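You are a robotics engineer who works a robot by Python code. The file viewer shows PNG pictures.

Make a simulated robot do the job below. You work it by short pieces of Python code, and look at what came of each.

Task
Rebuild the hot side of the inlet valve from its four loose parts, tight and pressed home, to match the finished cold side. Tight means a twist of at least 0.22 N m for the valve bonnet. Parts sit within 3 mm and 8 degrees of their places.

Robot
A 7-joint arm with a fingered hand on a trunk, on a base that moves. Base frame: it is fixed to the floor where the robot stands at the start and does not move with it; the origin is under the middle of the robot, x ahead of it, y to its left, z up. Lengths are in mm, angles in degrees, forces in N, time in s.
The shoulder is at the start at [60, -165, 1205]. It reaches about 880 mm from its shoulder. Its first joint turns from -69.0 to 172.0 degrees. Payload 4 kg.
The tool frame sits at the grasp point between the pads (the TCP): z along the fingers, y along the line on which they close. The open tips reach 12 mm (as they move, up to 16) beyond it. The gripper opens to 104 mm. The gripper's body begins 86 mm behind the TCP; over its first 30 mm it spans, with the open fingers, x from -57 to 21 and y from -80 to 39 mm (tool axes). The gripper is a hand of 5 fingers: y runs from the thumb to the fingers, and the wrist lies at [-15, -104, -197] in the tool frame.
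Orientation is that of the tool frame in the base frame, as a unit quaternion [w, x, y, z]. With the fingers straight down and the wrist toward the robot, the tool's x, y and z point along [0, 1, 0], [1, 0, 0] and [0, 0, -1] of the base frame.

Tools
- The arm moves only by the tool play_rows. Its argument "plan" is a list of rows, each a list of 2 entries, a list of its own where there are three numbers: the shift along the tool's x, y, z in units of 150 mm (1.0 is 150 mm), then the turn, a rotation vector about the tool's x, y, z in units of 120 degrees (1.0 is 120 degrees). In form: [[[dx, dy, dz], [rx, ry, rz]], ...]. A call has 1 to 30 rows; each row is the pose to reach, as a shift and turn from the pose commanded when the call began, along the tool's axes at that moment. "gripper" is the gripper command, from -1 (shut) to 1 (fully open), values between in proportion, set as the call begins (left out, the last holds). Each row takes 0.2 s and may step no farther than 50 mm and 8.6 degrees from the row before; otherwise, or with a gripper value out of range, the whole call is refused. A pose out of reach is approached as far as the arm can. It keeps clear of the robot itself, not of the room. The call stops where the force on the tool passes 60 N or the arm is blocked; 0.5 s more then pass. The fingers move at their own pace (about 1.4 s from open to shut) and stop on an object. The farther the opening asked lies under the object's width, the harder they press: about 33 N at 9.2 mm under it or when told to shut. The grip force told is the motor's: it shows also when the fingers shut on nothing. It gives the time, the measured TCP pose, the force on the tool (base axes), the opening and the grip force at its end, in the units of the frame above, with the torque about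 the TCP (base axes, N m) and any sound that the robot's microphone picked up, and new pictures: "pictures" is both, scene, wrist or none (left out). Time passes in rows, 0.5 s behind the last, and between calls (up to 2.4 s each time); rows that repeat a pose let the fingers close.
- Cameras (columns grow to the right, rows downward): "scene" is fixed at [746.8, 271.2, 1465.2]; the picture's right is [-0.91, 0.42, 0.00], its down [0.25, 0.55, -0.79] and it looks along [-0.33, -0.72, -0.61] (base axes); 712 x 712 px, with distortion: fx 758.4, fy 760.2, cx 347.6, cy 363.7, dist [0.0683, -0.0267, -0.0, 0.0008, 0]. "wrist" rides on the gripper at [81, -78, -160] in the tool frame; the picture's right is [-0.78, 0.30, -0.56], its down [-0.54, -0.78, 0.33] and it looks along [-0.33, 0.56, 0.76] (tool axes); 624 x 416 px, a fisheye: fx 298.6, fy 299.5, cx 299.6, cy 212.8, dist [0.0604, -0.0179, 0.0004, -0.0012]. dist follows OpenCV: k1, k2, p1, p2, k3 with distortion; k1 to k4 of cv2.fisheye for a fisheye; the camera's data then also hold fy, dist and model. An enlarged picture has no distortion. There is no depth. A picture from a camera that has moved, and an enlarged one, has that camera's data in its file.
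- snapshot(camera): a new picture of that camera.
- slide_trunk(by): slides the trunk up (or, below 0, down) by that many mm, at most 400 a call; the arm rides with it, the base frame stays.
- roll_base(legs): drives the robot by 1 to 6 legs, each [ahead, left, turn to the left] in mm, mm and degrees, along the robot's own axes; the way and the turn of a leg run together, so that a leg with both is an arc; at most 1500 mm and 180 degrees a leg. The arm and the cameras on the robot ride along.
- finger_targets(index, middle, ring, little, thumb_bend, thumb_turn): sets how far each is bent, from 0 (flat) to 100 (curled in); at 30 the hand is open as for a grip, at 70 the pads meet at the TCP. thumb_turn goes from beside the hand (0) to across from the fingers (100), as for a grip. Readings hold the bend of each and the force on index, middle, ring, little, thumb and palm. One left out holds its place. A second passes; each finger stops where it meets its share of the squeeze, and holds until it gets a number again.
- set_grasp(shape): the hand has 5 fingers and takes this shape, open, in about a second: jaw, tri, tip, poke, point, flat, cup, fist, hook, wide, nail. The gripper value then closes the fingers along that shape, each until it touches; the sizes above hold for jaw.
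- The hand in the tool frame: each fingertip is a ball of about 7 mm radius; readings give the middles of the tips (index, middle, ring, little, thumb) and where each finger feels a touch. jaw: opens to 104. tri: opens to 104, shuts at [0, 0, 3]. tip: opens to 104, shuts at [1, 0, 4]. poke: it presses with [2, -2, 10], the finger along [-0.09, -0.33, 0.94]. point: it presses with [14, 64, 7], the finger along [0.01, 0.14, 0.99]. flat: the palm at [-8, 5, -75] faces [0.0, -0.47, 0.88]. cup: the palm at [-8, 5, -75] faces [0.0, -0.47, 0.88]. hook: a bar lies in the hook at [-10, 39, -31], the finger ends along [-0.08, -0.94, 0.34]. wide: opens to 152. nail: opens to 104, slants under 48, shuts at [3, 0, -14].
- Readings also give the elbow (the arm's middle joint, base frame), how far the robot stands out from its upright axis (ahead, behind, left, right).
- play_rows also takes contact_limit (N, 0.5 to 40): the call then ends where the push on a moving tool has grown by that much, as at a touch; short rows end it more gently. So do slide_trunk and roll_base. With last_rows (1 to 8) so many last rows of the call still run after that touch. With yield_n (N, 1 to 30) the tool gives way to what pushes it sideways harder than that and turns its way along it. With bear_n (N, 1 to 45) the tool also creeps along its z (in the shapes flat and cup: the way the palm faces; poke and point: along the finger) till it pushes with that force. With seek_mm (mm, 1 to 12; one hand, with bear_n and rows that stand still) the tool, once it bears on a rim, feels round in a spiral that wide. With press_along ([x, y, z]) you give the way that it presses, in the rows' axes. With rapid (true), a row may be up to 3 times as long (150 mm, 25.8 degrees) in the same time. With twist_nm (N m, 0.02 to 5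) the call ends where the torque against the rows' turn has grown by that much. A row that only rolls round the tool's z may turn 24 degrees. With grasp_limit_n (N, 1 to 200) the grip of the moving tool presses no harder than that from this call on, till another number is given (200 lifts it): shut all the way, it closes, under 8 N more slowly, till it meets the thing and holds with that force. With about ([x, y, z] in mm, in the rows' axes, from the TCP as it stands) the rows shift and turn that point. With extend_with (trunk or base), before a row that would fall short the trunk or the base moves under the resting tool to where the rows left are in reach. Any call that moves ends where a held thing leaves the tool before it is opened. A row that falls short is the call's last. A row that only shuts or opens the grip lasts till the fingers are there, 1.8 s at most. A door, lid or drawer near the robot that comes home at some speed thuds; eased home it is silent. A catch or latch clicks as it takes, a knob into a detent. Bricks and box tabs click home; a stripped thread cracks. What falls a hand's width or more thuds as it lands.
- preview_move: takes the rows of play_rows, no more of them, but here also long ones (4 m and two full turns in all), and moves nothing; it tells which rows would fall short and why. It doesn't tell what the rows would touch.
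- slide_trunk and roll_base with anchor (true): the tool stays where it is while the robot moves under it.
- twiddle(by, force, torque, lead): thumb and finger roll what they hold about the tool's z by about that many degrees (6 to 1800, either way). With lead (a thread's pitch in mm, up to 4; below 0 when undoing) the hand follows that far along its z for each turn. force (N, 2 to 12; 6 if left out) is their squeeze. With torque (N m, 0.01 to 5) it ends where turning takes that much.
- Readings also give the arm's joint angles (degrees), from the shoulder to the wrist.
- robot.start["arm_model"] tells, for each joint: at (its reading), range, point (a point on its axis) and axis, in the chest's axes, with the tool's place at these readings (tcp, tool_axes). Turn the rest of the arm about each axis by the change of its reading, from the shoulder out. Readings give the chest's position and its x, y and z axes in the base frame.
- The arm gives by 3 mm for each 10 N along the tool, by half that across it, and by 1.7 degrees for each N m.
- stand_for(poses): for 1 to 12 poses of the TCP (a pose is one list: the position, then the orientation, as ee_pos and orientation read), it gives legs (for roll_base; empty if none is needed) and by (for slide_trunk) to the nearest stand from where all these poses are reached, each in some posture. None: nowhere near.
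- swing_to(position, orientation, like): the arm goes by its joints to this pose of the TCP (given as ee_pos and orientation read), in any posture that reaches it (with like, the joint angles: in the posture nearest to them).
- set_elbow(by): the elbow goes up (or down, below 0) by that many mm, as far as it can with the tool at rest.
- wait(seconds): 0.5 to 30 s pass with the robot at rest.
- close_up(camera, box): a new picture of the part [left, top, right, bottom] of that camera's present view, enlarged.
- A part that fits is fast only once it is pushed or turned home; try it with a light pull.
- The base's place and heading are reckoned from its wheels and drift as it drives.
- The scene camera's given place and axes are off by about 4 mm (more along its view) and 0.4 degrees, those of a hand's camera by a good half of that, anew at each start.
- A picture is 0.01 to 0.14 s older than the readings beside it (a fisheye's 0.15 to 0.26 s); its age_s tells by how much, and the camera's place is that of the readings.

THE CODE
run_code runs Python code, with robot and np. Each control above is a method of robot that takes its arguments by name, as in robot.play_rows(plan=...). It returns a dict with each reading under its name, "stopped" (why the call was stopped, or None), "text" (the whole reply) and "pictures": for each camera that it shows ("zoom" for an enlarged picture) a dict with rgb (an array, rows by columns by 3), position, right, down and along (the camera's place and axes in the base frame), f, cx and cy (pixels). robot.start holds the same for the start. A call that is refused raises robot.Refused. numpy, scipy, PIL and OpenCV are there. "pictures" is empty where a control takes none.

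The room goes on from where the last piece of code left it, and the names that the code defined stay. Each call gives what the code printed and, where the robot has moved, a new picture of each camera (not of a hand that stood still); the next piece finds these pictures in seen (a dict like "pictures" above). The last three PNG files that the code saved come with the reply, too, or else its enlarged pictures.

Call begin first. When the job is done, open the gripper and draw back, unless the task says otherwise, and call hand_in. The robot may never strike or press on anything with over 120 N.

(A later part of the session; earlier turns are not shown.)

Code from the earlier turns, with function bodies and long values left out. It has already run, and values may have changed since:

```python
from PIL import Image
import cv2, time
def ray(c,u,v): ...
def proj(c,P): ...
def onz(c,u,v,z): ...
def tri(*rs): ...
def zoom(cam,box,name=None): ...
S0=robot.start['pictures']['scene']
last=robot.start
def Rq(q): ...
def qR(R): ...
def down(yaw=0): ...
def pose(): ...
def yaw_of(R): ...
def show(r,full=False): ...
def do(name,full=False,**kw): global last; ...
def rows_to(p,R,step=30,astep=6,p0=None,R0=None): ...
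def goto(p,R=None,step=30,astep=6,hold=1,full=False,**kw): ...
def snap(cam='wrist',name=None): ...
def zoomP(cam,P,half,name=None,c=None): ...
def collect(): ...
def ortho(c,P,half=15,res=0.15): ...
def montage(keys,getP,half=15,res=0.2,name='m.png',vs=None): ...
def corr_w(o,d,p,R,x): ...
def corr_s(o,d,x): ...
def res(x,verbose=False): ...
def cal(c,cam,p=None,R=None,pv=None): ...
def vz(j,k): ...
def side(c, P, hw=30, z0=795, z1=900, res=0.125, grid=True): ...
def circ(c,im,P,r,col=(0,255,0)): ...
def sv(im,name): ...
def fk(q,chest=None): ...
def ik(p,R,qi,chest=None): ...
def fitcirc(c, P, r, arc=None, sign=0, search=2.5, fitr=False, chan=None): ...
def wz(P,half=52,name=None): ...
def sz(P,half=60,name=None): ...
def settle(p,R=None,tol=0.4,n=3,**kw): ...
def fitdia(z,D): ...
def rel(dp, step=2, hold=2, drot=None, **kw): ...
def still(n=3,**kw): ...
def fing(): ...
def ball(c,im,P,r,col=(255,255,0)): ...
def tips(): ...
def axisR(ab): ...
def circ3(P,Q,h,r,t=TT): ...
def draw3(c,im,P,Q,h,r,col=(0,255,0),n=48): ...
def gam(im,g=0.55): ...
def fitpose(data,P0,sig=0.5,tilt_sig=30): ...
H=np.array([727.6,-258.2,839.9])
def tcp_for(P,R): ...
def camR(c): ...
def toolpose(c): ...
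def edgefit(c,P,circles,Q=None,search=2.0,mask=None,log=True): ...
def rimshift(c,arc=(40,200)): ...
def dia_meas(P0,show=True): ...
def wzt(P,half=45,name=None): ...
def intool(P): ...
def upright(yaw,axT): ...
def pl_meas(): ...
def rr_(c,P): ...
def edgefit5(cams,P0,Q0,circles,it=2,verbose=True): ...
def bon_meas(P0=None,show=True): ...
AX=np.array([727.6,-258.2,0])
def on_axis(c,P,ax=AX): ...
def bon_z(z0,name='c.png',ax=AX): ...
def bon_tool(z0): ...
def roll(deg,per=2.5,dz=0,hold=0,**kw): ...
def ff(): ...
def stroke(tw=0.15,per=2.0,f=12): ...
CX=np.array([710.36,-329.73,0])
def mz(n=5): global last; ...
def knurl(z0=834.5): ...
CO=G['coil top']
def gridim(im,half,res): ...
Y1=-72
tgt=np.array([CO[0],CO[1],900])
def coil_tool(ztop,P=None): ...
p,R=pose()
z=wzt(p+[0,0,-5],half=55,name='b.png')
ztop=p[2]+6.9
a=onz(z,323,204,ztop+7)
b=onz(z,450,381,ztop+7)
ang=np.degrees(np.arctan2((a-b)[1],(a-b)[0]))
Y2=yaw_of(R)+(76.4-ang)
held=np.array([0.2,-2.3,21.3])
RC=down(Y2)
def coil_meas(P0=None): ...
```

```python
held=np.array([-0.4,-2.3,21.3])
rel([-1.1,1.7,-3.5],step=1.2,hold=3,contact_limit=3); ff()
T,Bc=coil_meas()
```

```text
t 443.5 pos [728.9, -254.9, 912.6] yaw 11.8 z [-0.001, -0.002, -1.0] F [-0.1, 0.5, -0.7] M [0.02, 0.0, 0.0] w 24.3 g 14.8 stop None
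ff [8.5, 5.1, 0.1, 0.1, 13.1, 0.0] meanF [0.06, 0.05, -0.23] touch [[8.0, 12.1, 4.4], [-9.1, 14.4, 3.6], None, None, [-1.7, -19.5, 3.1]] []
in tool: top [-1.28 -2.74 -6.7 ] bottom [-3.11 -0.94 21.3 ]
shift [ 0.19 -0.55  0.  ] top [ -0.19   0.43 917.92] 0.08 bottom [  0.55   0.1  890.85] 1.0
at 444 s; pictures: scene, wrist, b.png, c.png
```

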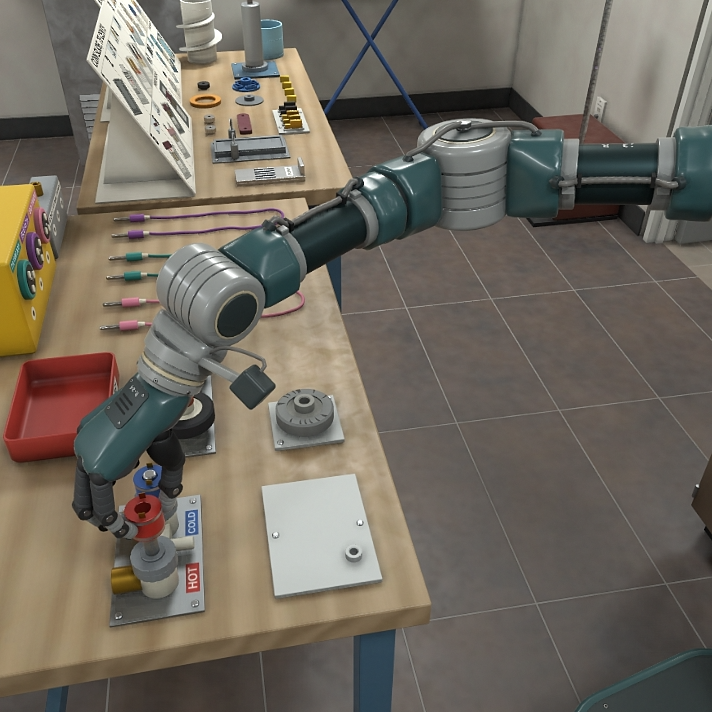

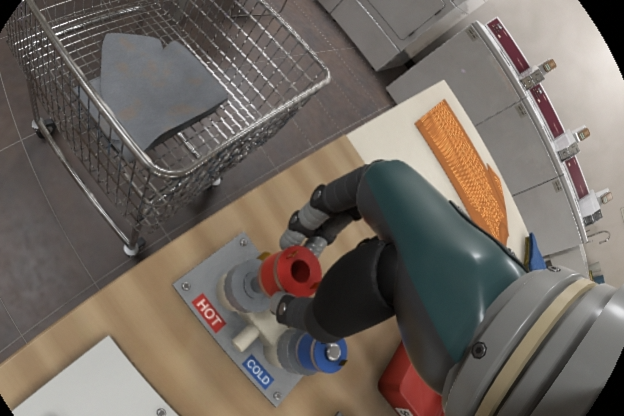

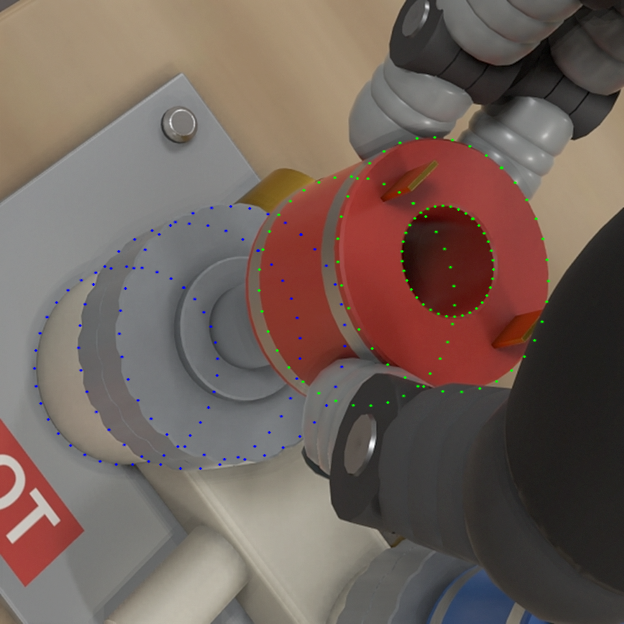

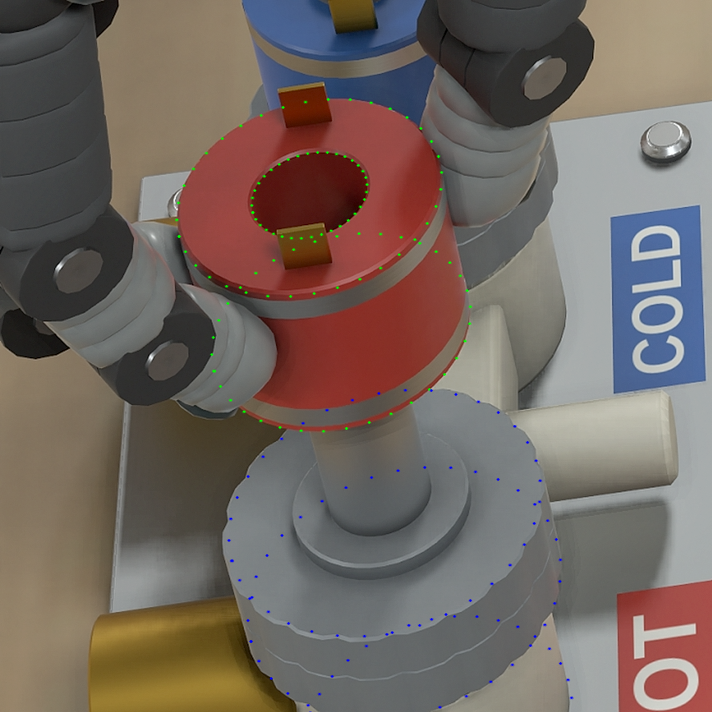

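```python
rel([0,-0.3,-14],step=0.8,hold=3,contact_limit=3); ff()
if not last['stopped']:
    rel([0,0,-12],step=1.0,hold=3,contact_limit=3); ff()
T,Bc=coil_meas()
```

```text
t 447.9 pos [729.1, -257.0, 897.8] yaw 11.8 z [0.0, 0.0, -1.0] F [0.4, -1.2, -0.3] M [-0.02, -0.05, 0.01] w 24.6 g 15.4 stop None
ff [9.6, 5.0, 0.0, 0.0, 13.3, 0.1] meanF [0.54, -1.12, -0.3] touch [[6.7, 11.8, 3.9], [-8.8, 13.6, 4.2], None, None, [-1.5, -19.6, 2.4]] []
t 451.1 pos [729.6, -255.8, 887.1] yaw 11.8 z [-0.001, -0.002, -1.0] F [1.4, -1.8, 0.2] M [-0.01, -0.02, 0.03] w 24.6 g 14.9 stop None
ff [9.5, 5.1, 0.0, 0.1, 13.3, 0.0] meanF [0.8, -0.92, -0.58] touch [[7.0, 12.2, 4.5], [-7.9, 13.5, 4.5], None, None, [-0.9, -19.5, 3.1]] []
in tool: top [-0.98 -2.75 -6.7 ] bottom [-1.4  -2.31 21.3 ]
shift [-0.39 -0.29  0.  ] top [ -0.24   0.14 892.75] 0.02 bottom [ -0.11   0.05 865.01] 0.13
at 451 s; pictures: scene, wrist, b.png, c.png
```

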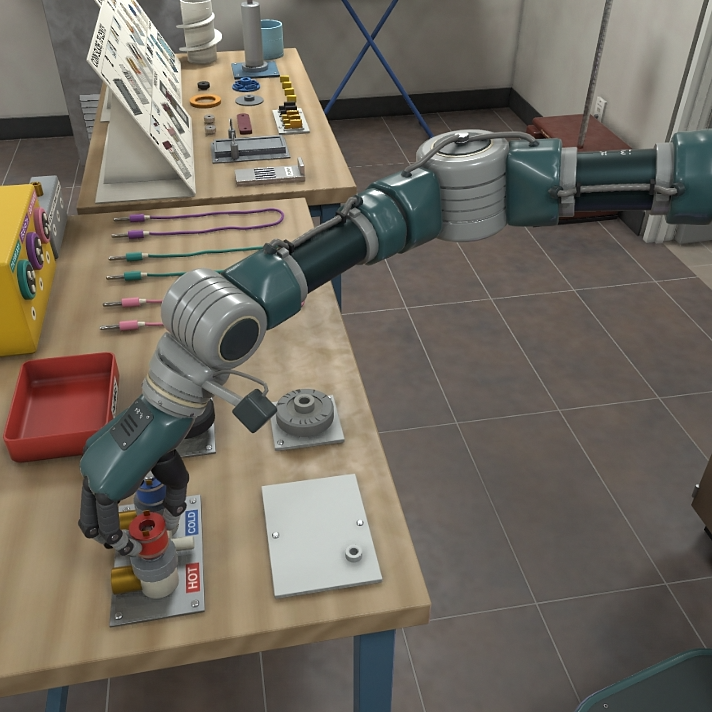

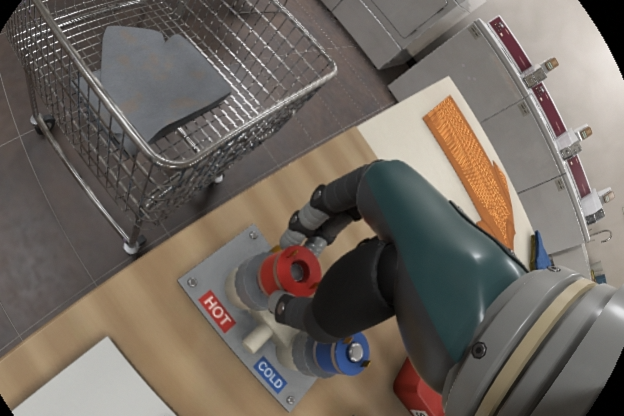

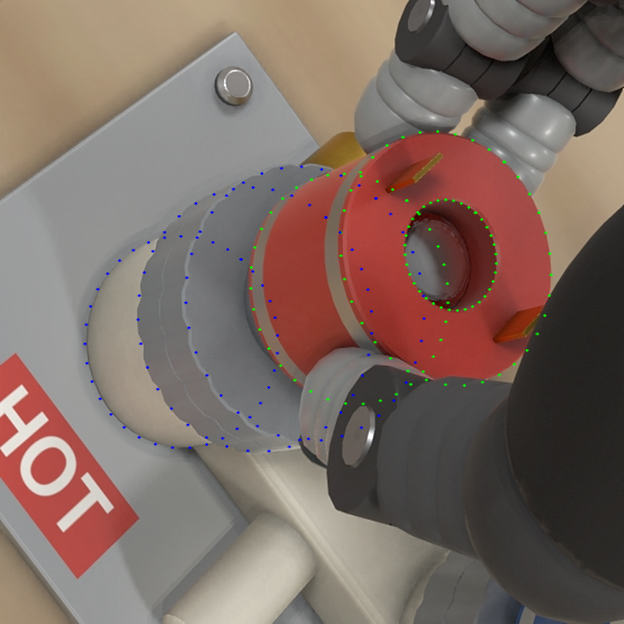

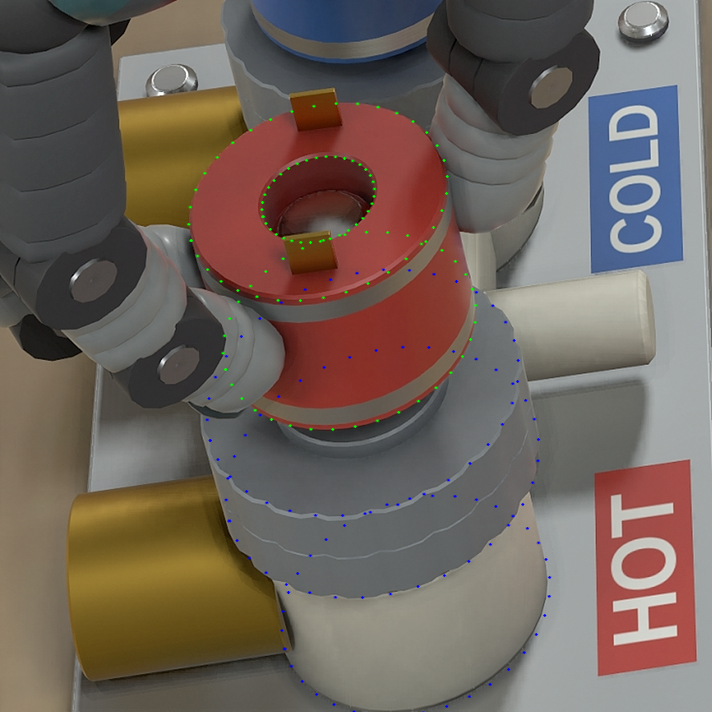

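```python
p,R=pose(); zs=sz(p+R.apply(held)+[0,0,-5],half=50)
a=onz(zs,307,235,899.8);b=onz(zs,312,92,899.8); print(a,b,np.linalg.norm(a-b),np.degrees(np.arctan2((a-b)[1],(a-b)[0])))
im=ortho(zs,[AX[0],AX[1],899.8],half=20,res=0.06).copy(); n=im.shape[0]
d=np.array([np.cos(np.radians(76.4)),-np.sin(np.radians(76.4))])
cv2.line(im,tuple((n/2-d*320).astype(int)),tuple((n/2+d*320).astype(int)),(0,255,0),1); sv(im,'a.png')
```

```text
[ 730.24 -245.77  899.8 ] [ 724.37 -270.17  899.8 ] 25.09641873419035 76.47564528038511
at 451 s; pictures: a.png
```

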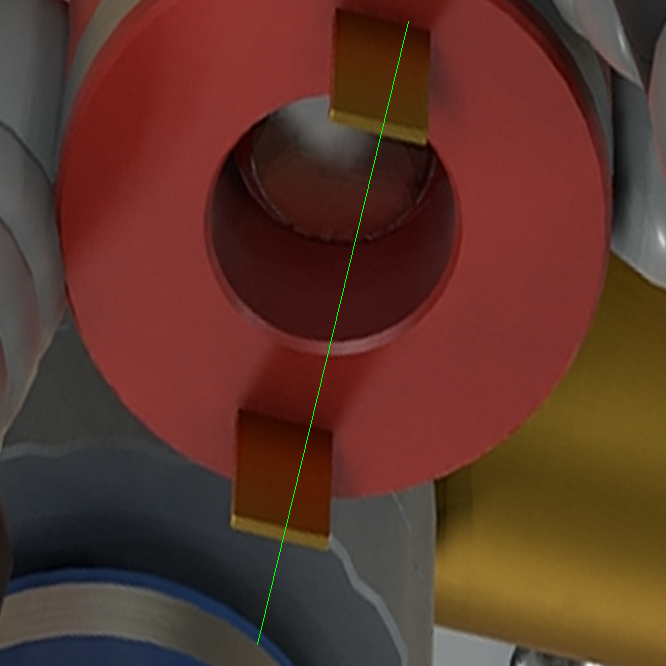

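```python
def coil_z(z0,name='c.png',ax=AX):
    zs=sz([ax[0],ax[1],872],half=45); P0=np.array([ax[0],ax[1],z0])
    Ts=edgefit(zs,P0,[(27.5,17,(30,150),0),(0.6,17,(30,150),0),(27.7,7.5,(0,360),0)],search=3.5)
    a=on_axis(zs,Ts+[0,0,20],ax); print('coil bottom z %.2f side %.2f'%(a[0]-20,a[1]))
    im=gam(zs['rgb'],0.8)
    for h,r in ((27.5,17),(0.6,17),(27.7,7.5)): circ(zs,im,Ts+[0,0,h],r)
    sv(im,name); return a[0]-20
rel([0.3,-0.4,-12],step=0.6,hold=3,contact_limit=4); ff(); print(last['text'].split('\n')[-2:])
cz=coil_z(859)
```

```text
t 456.1 pos [728.6, -257.3, 876.4] yaw 11.6 z [0.002, -0.001, -1.0] F [0.1, -1.2, 3.1] M [-0.02, 0.02, -0.04] w 24.7 g 14.8 stop None
ff [9.8, 5.4, 0.0, 0.1, 14.0, 0.1] meanF [0.57, -0.72, 2.84] touch [[6.7, 11.7, 4.2], [-8.4, 13.1, 4.9], None, None, [-2.1, -18.7, 2.9]] ['heard: snap']
['chest axes: [[1.0, 0.0, -0.0029], [0.0, 1.0, 0.003], [0.0029, -0.003, 1.0]]', 'heard: snap']
coil bottom z 855.93 side 0.01
at 456 s; pictures: scene, wrist, c.png
```

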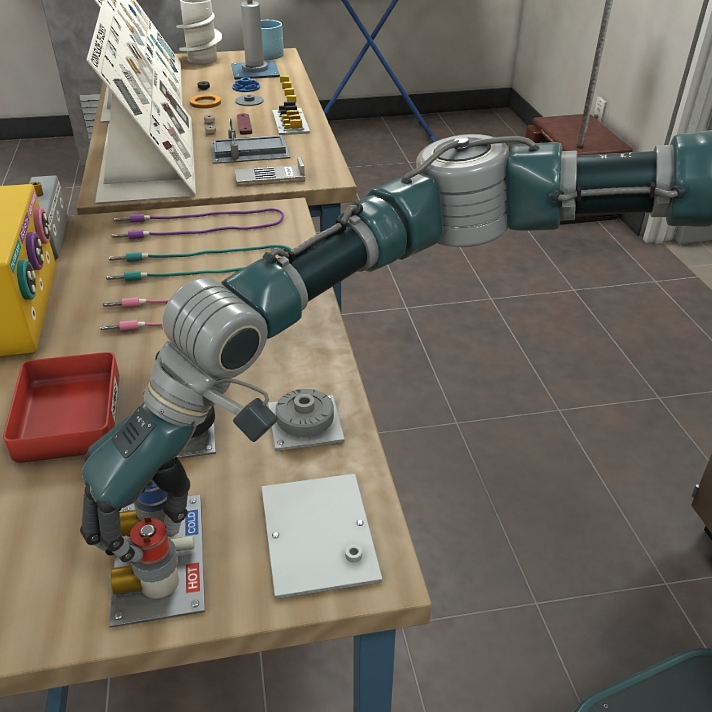

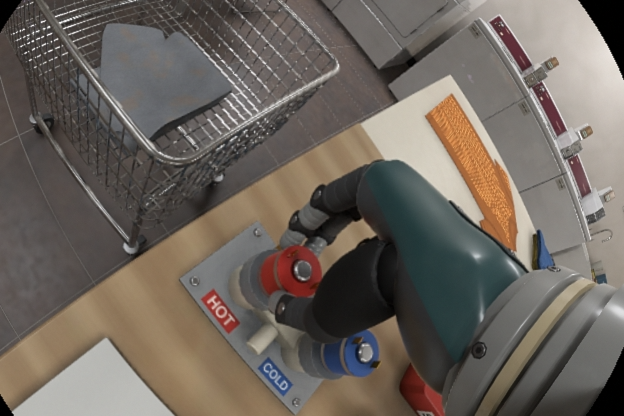

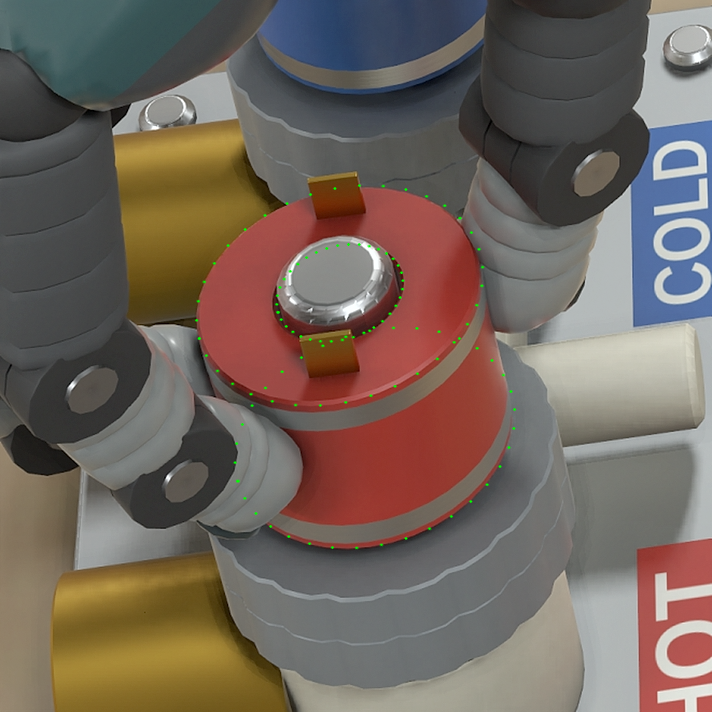

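```python
rel([0,0,-4],step=0.4,hold=3,contact_limit=8); ff()
do('wait',seconds=0.6); ff()
cz=coil_z(855.9,'a.png')
rel([0,0,2.0],step=0.5,hold=4); ff()
f0=last['mean force'][2]
for i in range(6):
    rel([0,0,0.8],step=0.4,hold=4); ff()
    if last['mean force'][2]<-3: break
cz=coil_z(855.9,'b.png')
```

```text
t 458.9 pos [727.9, -256.4, 876.2] yaw 11.8 z [0.002, -0.001, -1.0] F [-0.7, 0.8, 10.2] M [-0.06, 0.04, -0.01] w 25.6 g 15.3 stop None
ff [10.1, 5.1, 0.0, 0.0, 15.2, 0.0] meanF [-0.42, -0.53, 9.14] touch [[7.4, 11.7, 3.5], [-8.1, 13.4, 3.6], None, None, [-2.7, -19.2, 3.3]] []
t 459.5 pos [727.9, -256.4, 876.2] yaw 11.8 z [0.002, -0.001, -1.0] F [-0.7, 0.8, 9.7] M [-0.05, 0.03, -0.06] w 25.6 g 15.2 stop None
ff [10.1, 5.0, 0.1, 0.2, 15.2, 0.1] meanF [-1.1, 0.19, 9.66] touch [[7.1, 11.7, 3.4], [-8.8, 13.5, 3.7], None, None, [-1.9, -19.5, 2.7]] []
coil bottom z 855.78 side -0.05
t 461.2 pos [727.9, -256.3, 876.4] yaw 11.8 z [-0.001, -0.002, -1.0] F [-0.1, 0.6, 7.3] M [0.0, 0.03, -0.01] w 25.6 g 15.5 stop None
ff [9.9, 5.1, 0.1, 0.0, 14.7, 0.1] meanF [-0.53, -0.18, 6.78] touch [[7.4, 12.2, 2.7], [-8.0, 12.8, 3.4], None, None, [-1.4, -18.6, 2.8]] []
t 462.5 pos [728.0, -256.5, 876.6] yaw 11.9 z [-0.001, -0.002, -1.0] F [0.6, -0.8, 5.7] M [0.02, 0.06, 0.01] w 25.7 g 15.0 stop None
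ff [9.8, 4.9, 0.1, 0.1, 13.4, 0.1] meanF [0.16, -0.63, 5.34] touch [[6.4, 12.2, 3.0], [-7.9, 12.7, 3.5], None, None, [-0.7, -18.6, 3.4]] []
t 463.8 pos [728.4, -257.0, 876.6] yaw 11.6 z [-0.001, -0.002, -1.0] F [0.8, -0.8, 4.4] M [0.0, 0.03, -0.05] w 23.7 g 15.0 stop None
ff [8.7, 5.3, 0.0, 0.1, 14.3, 0.1] meanF [0.58, -0.36, 3.93] touch [[7.7, 11.8, 4.4], [-8.3, 12.5, 4.0], None, None, [-1.4, -19.5, 2.6]] []
t 465.1 pos [728.5, -256.8, 876.6] yaw 11.6 z [-0.001, -0.002, -1.0] F [0.1, -0.7, 3.4] M [-0.04, 0.02, -0.04] w 23.5 g 14.5 stop None
ff [8.4, 5.1, 0.0, 0.0, 14.0, 0.0] meanF [-0.28, -0.75, 4.1] touch [[7.9, 11.9, 4.6], [-8.3, 12.9, 4.2], None, None, [-0.7, -19.0, 2.9]] []
t 466.4 pos [728.4, -256.7, 876.6] yaw 11.6 z [-0.003, -0.003, -1.0] F [0.2, -2.2, 1.6] M [0.01, 0.02, -0.03] w 24.6 g 15.3 stop None
ff [8.6, 5.4, 0.0, 0.0, 13.8, 0.1] meanF [-0.05, -1.8, 2.55] touch [[8.3, 11.9, 3.6], [-8.2, 13.1, 3.1], None, None, [-0.8, -18.4, 3.6]] []
t 467.7 pos [728.3, -256.6, 876.7] yaw 11.8 z [-0.003, -0.003, -1.0] F [2.1, -0.6, 0.4] M [-0.02, 0.03, 0.02] w 24.9 g 14.8 stop None
ff [10.5, 5.5, 0.0, 0.0, 13.3, 0.0] meanF [1.55, -0.89, 0.83] touch [[7.8, 12.5, 4.4], [-8.1, 12.8, 4.0], None, None, [-0.7, -19.3, 3.1]] []
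t 469.0 pos [728.3, -256.7, 876.7] yaw 11.8 z [-0.003, -0.003, -1.0] F [1.3, -1.3, 0.0] M [-0.02, -0.02, 0.02] w 24.9 g 14.7 stop None
ff [10.9, 5.6, 0.0, 0.0, 13.3, 0.0] meanF [1.99, -0.11, 0.36] touch [[7.3, 11.6, 3.9], [-7.6, 13.3, 3.7], None, None, [-0.9, -19.1, 2.9]] []
coil bottom z 855.80 side -0.04
at 469 s; pictures: scene, wrist, a.png, b.png
```

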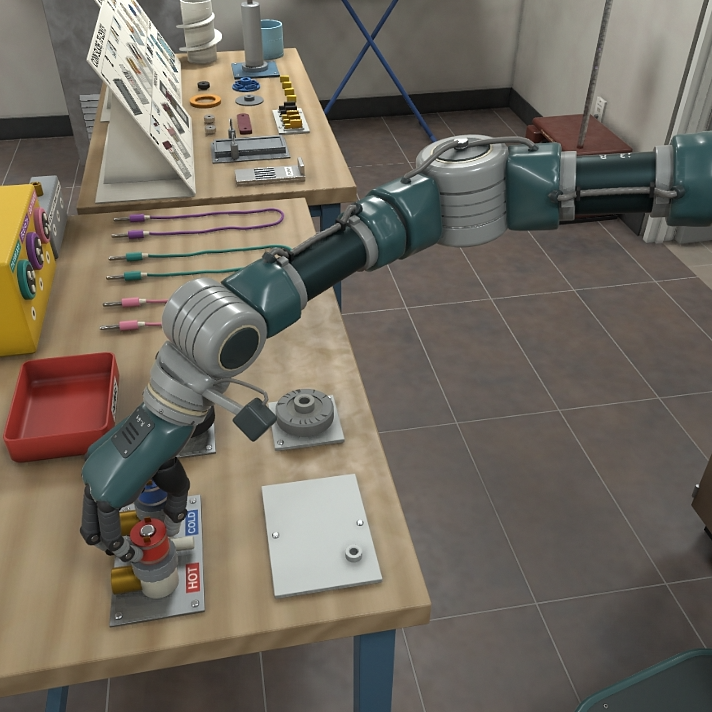

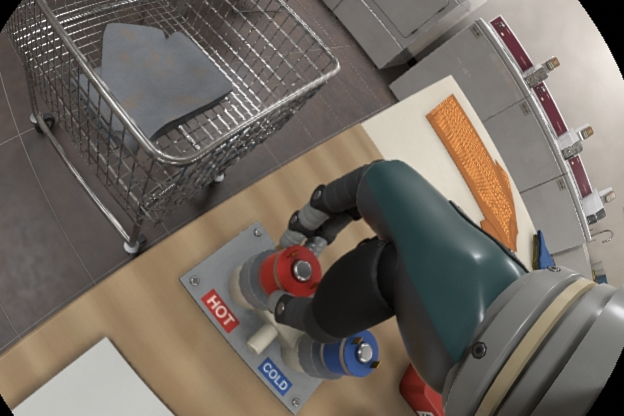

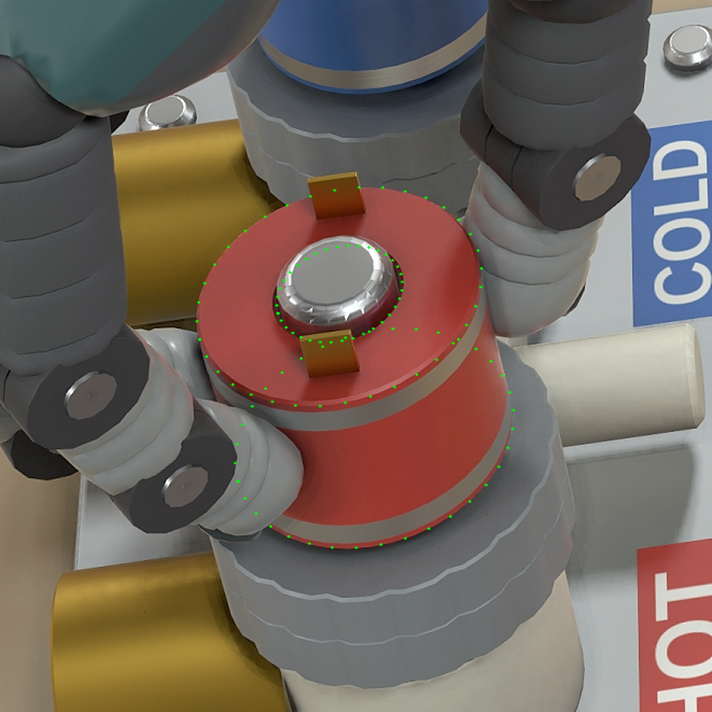

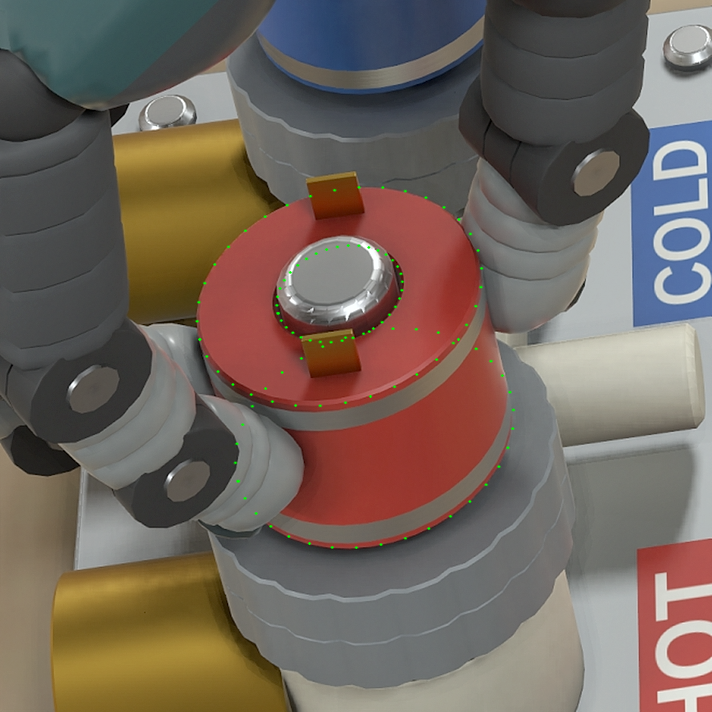

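```python
for i in range(4):
    rel([0,0,0.8],step=0.4,hold=4); ff()
    if last['mean force'][2]<-2.0 or last['ee_pos'][2]>878.5: break
cz=coil_z(855.9,'b.png')
```

```text
t 470.3 pos [728.3, -256.5, 877.0] yaw 11.8 z [-0.003, -0.003, -1.0] F [1.0, -0.8, -2.7] M [-0.03, 0.01, 0.04] w 24.9 g 15.2 stop None
ff [10.1, 5.1, 0.0, 0.1, 13.3, 0.0] meanF [1.07, -0.85, -1.52] touch [[6.7, 11.9, 4.1], [-7.6, 13.6, 4.2], None, None, [-1.1, -18.8, 3.0]] []
t 471.6 pos [728.3, -256.6, 877.1] yaw 11.8 z [-0.003, -0.003, -1.0] F [1.1, 0.1, -3.1] M [-0.01, 0.01, 0.0] w 24.9 g 15.0 stop None
ff [10.3, 5.2, 0.0, 0.1, 13.1, 0.0] meanF [1.38, -0.47, -2.54] touch [[7.4, 11.6, 4.5], [-7.3, 13.2, 3.7], None, None, [-1.6, -19.2, 3.0]] []
coil bottom z 855.81 side -0.05
at 472 s; pictures: scene, wrist, b.png
```

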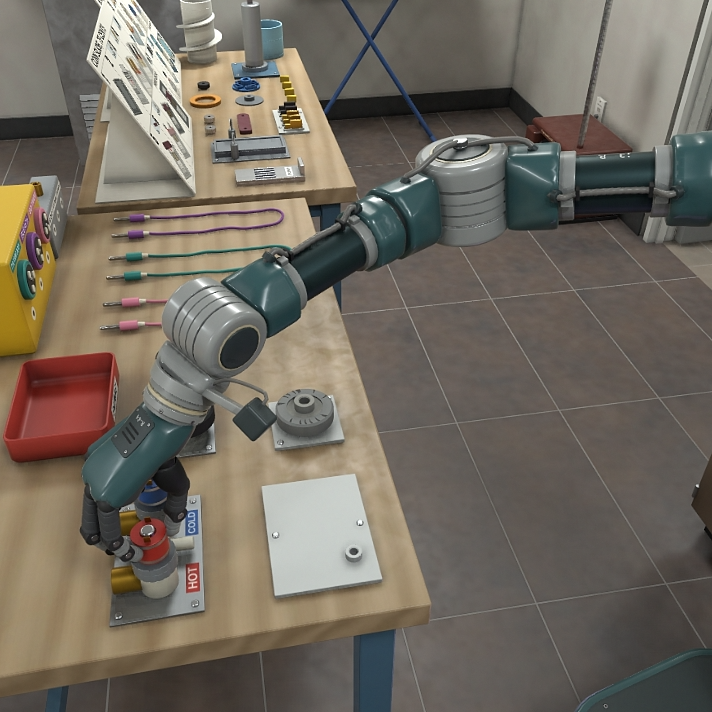

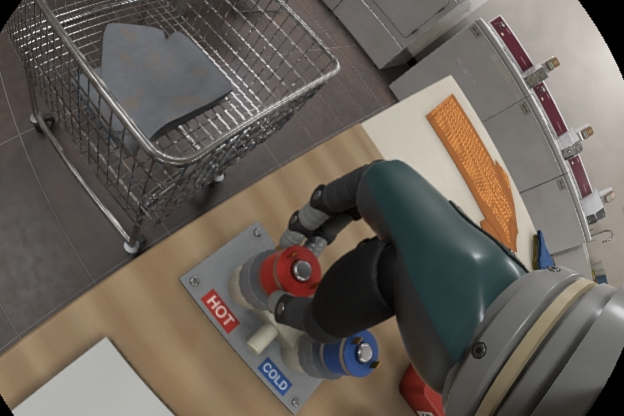

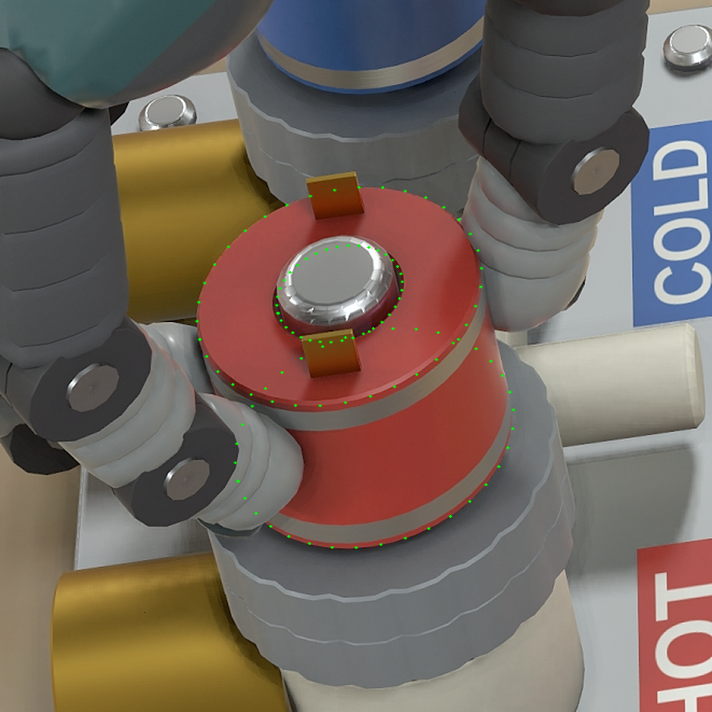

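```python
rel([0,0,-2.4],step=0.6,hold=3); ff()
still(4,gripper=0.0); ff()
rel([0,0,35],step=5,hold=1,contact_limit=4); ff()
p,R=pose()
goto([p[0],p[1],965],step=12,hold=0)
goto([680,-270,985],down(-20),step=15,astep=5,hold=3)
cz=coil_z(855.9,'x.png'); cc=coil_z(856.5,'y.png',ax=CX)
zsF=sz([719,-294,850],half=85,name='a.png')
z=wz([719,-294,865],half=75,name='b.png')
zH=cal(zoom('scene',[95,510,215,630]),'scene'); zC=cal(zoom('scene',[95,450,215,570]),'scene')
sv(np.hstack([side(zH,AX,z0=790,z1=910,res=0.14),side(zC,CX,z0=790,z1=910,res=0.14)]),'c.png')
Image.open('a.png').save('a.png');Image.open('b.png').save('b.png');Image.open('c.png').save('c.png')
```

```text
t 473.1 pos [728.2, -256.7, 876.6] yaw 11.8 z [-0.001, -0.002, -1.0] F [2.7, -0.2, 2.1] M [0.01, 0.0, -0.01] w 24.9 g 15.0 stop None
ff [10.9, 5.6, 0.0, 0.0, 13.2, 0.1] meanF [1.4, 0.59, 0.81] touch [[6.9, 11.4, 4.2], [-8.3, 14.6, 4.1], None, None, [-1.1, -19.1, 2.8]] []
t 475.1 pos [728.4, -256.5, 876.2] yaw 11.8 z [-0.003, -0.003, -1.0] F [0.6, -0.1, 0.1] M [-0.01, 0.0, 0.0] w 51.4 g 0.1 stop None
ff [0.1, 0.1, 0.0, 0.1, 0.1, 0.1] meanF [0.67, 0.18, 0.72] touch None []
t 476.9 pos [729.2, -257.7, 911.4] yaw 11.8 z [-0.001, -0.002, -1.0] F [0.0, 0.5, -0.2] M [0.01, 0.03, -0.01] w 51.4 g 0.0 stop None
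ff [0.1, 0.1, 0.1, 0.1, 0.0, 0.1] meanF None touch None []
t 478.3 pos [729.1, -257.0, 965.7] yaw 11.8 z [-0.001, -0.002, -1.0] F [-0.7, -1.2, -0.4] M [-0.03, 0.02, -0.03] w 51.4 g 0.0 stop None
t 480.4 pos [679.8, -269.1, 985.0] yaw -20.0 z [0.0, 0.0, -1.0] F [0.3, 0.8, -0.1] M [-0.02, 0.02, 0.02] w 51.4 g 0.0 stop None
coil bottom z 855.81 side -0.14
coil bottom z 856.82 side 0.02
at 480 s; pictures: scene, wrist, a.png, b.png, c.png
```

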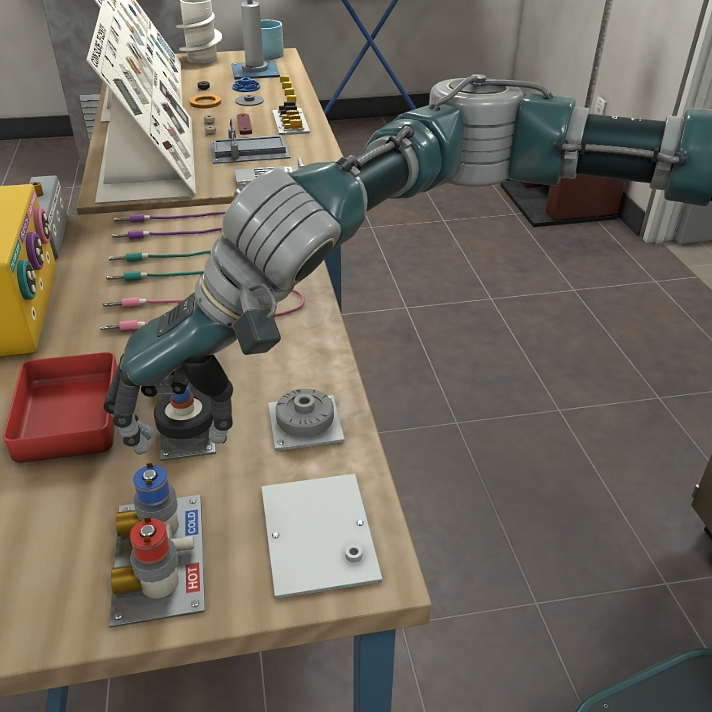

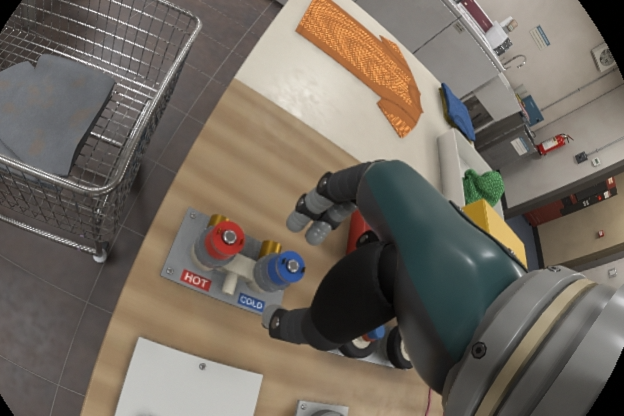

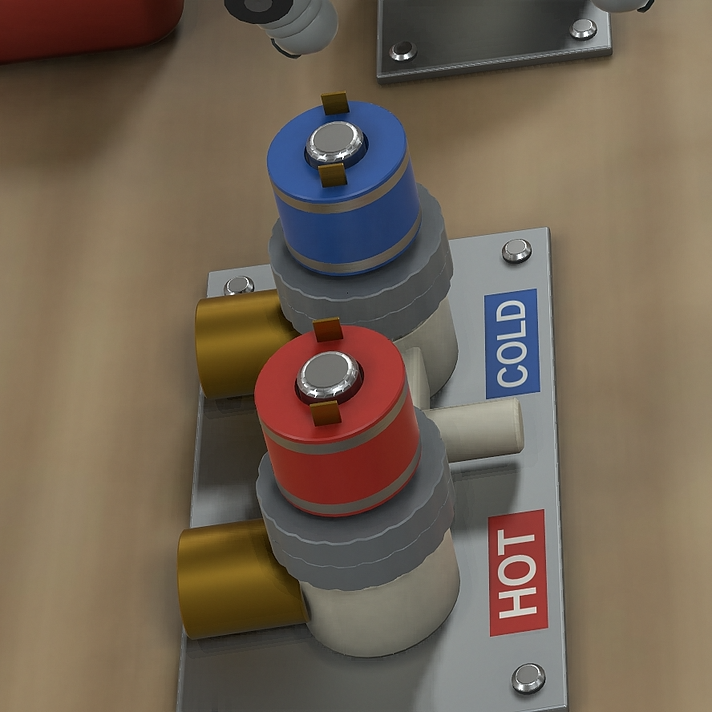

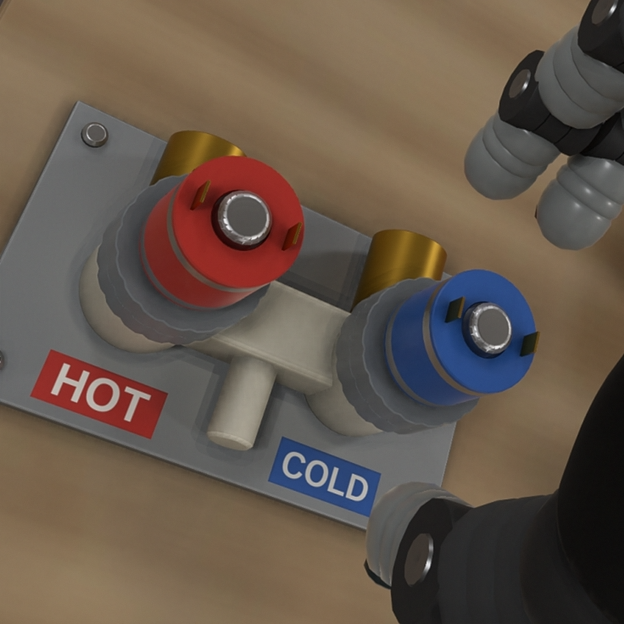

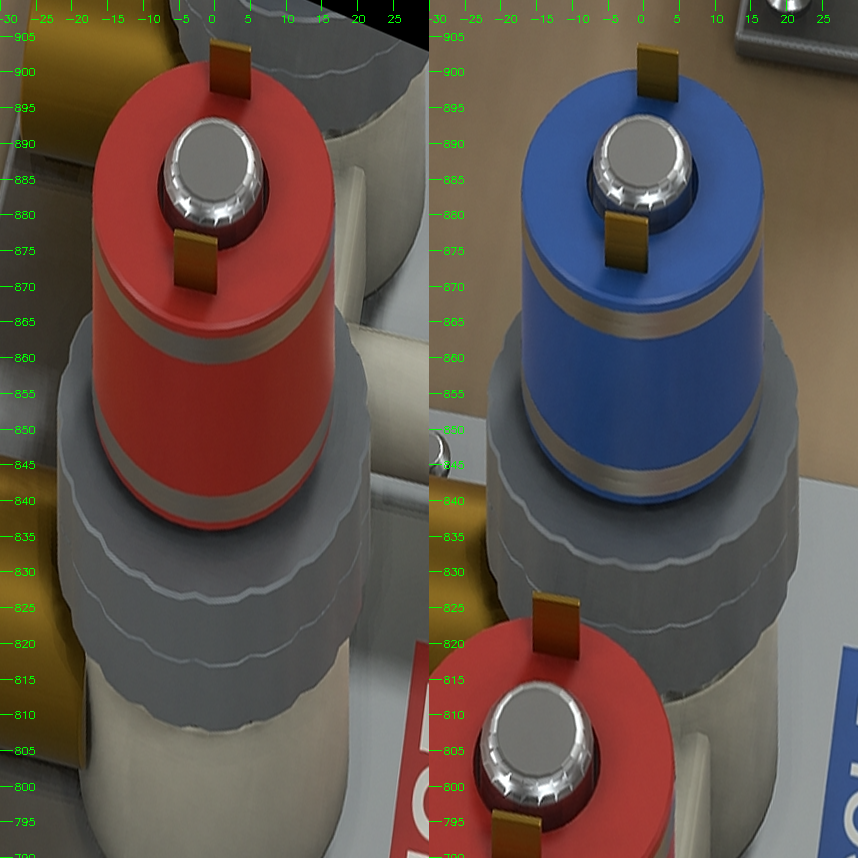

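```python
goto([520,-330,1080],down(-5),step=20,hold=3,gripper=1.0); ff()
S1=snap('scene')
sv(np.hstack([S0['rgb'],S1['rgb']]),'a.png')
```

```text
t 483.1 pos [520.9, -330.8, 1079.9] yaw -5.3 z [-0.003, 0.003, -1.0] F [0.3, 0.5, 0.5] M [0.02, 0.02, -0.02] w 96.7 g 0.0 stop None
ff [0.0, 0.0, 0.0, 0.0, 0.0, 0.0] meanF [0.01, -0.11, 0.13] touch None []
at 483 s; pictures: scene, wrist, a.png
```

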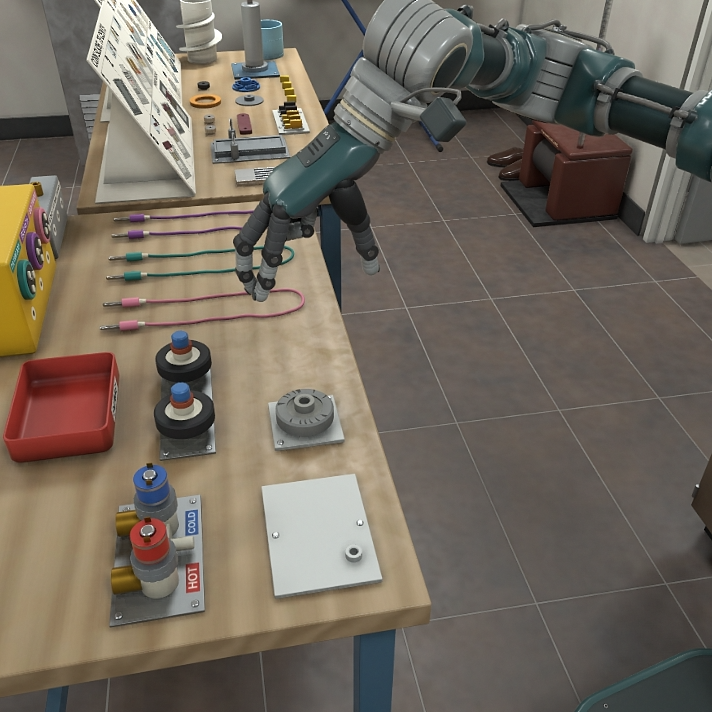

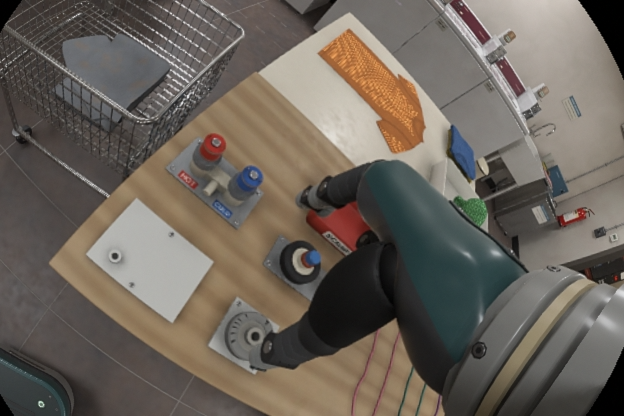

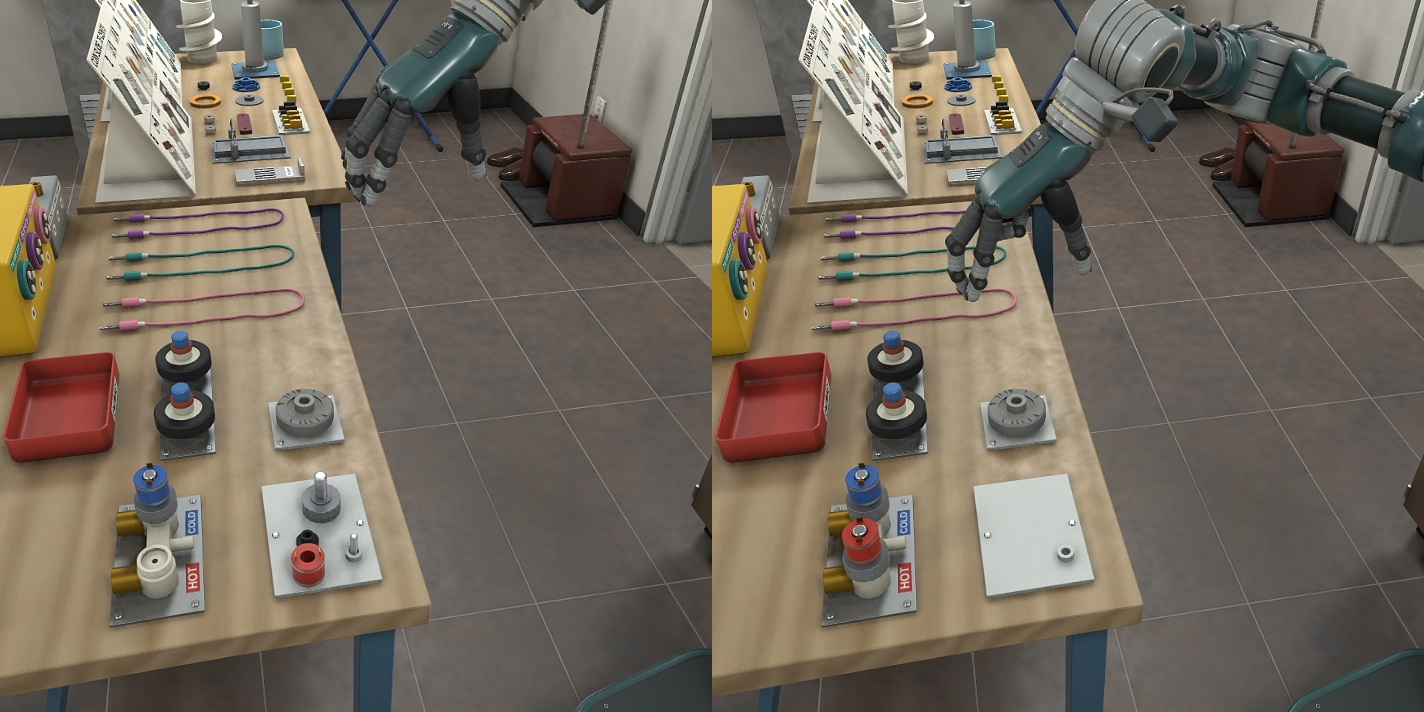

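Request:
hand_in()

```text
Handed in.
```

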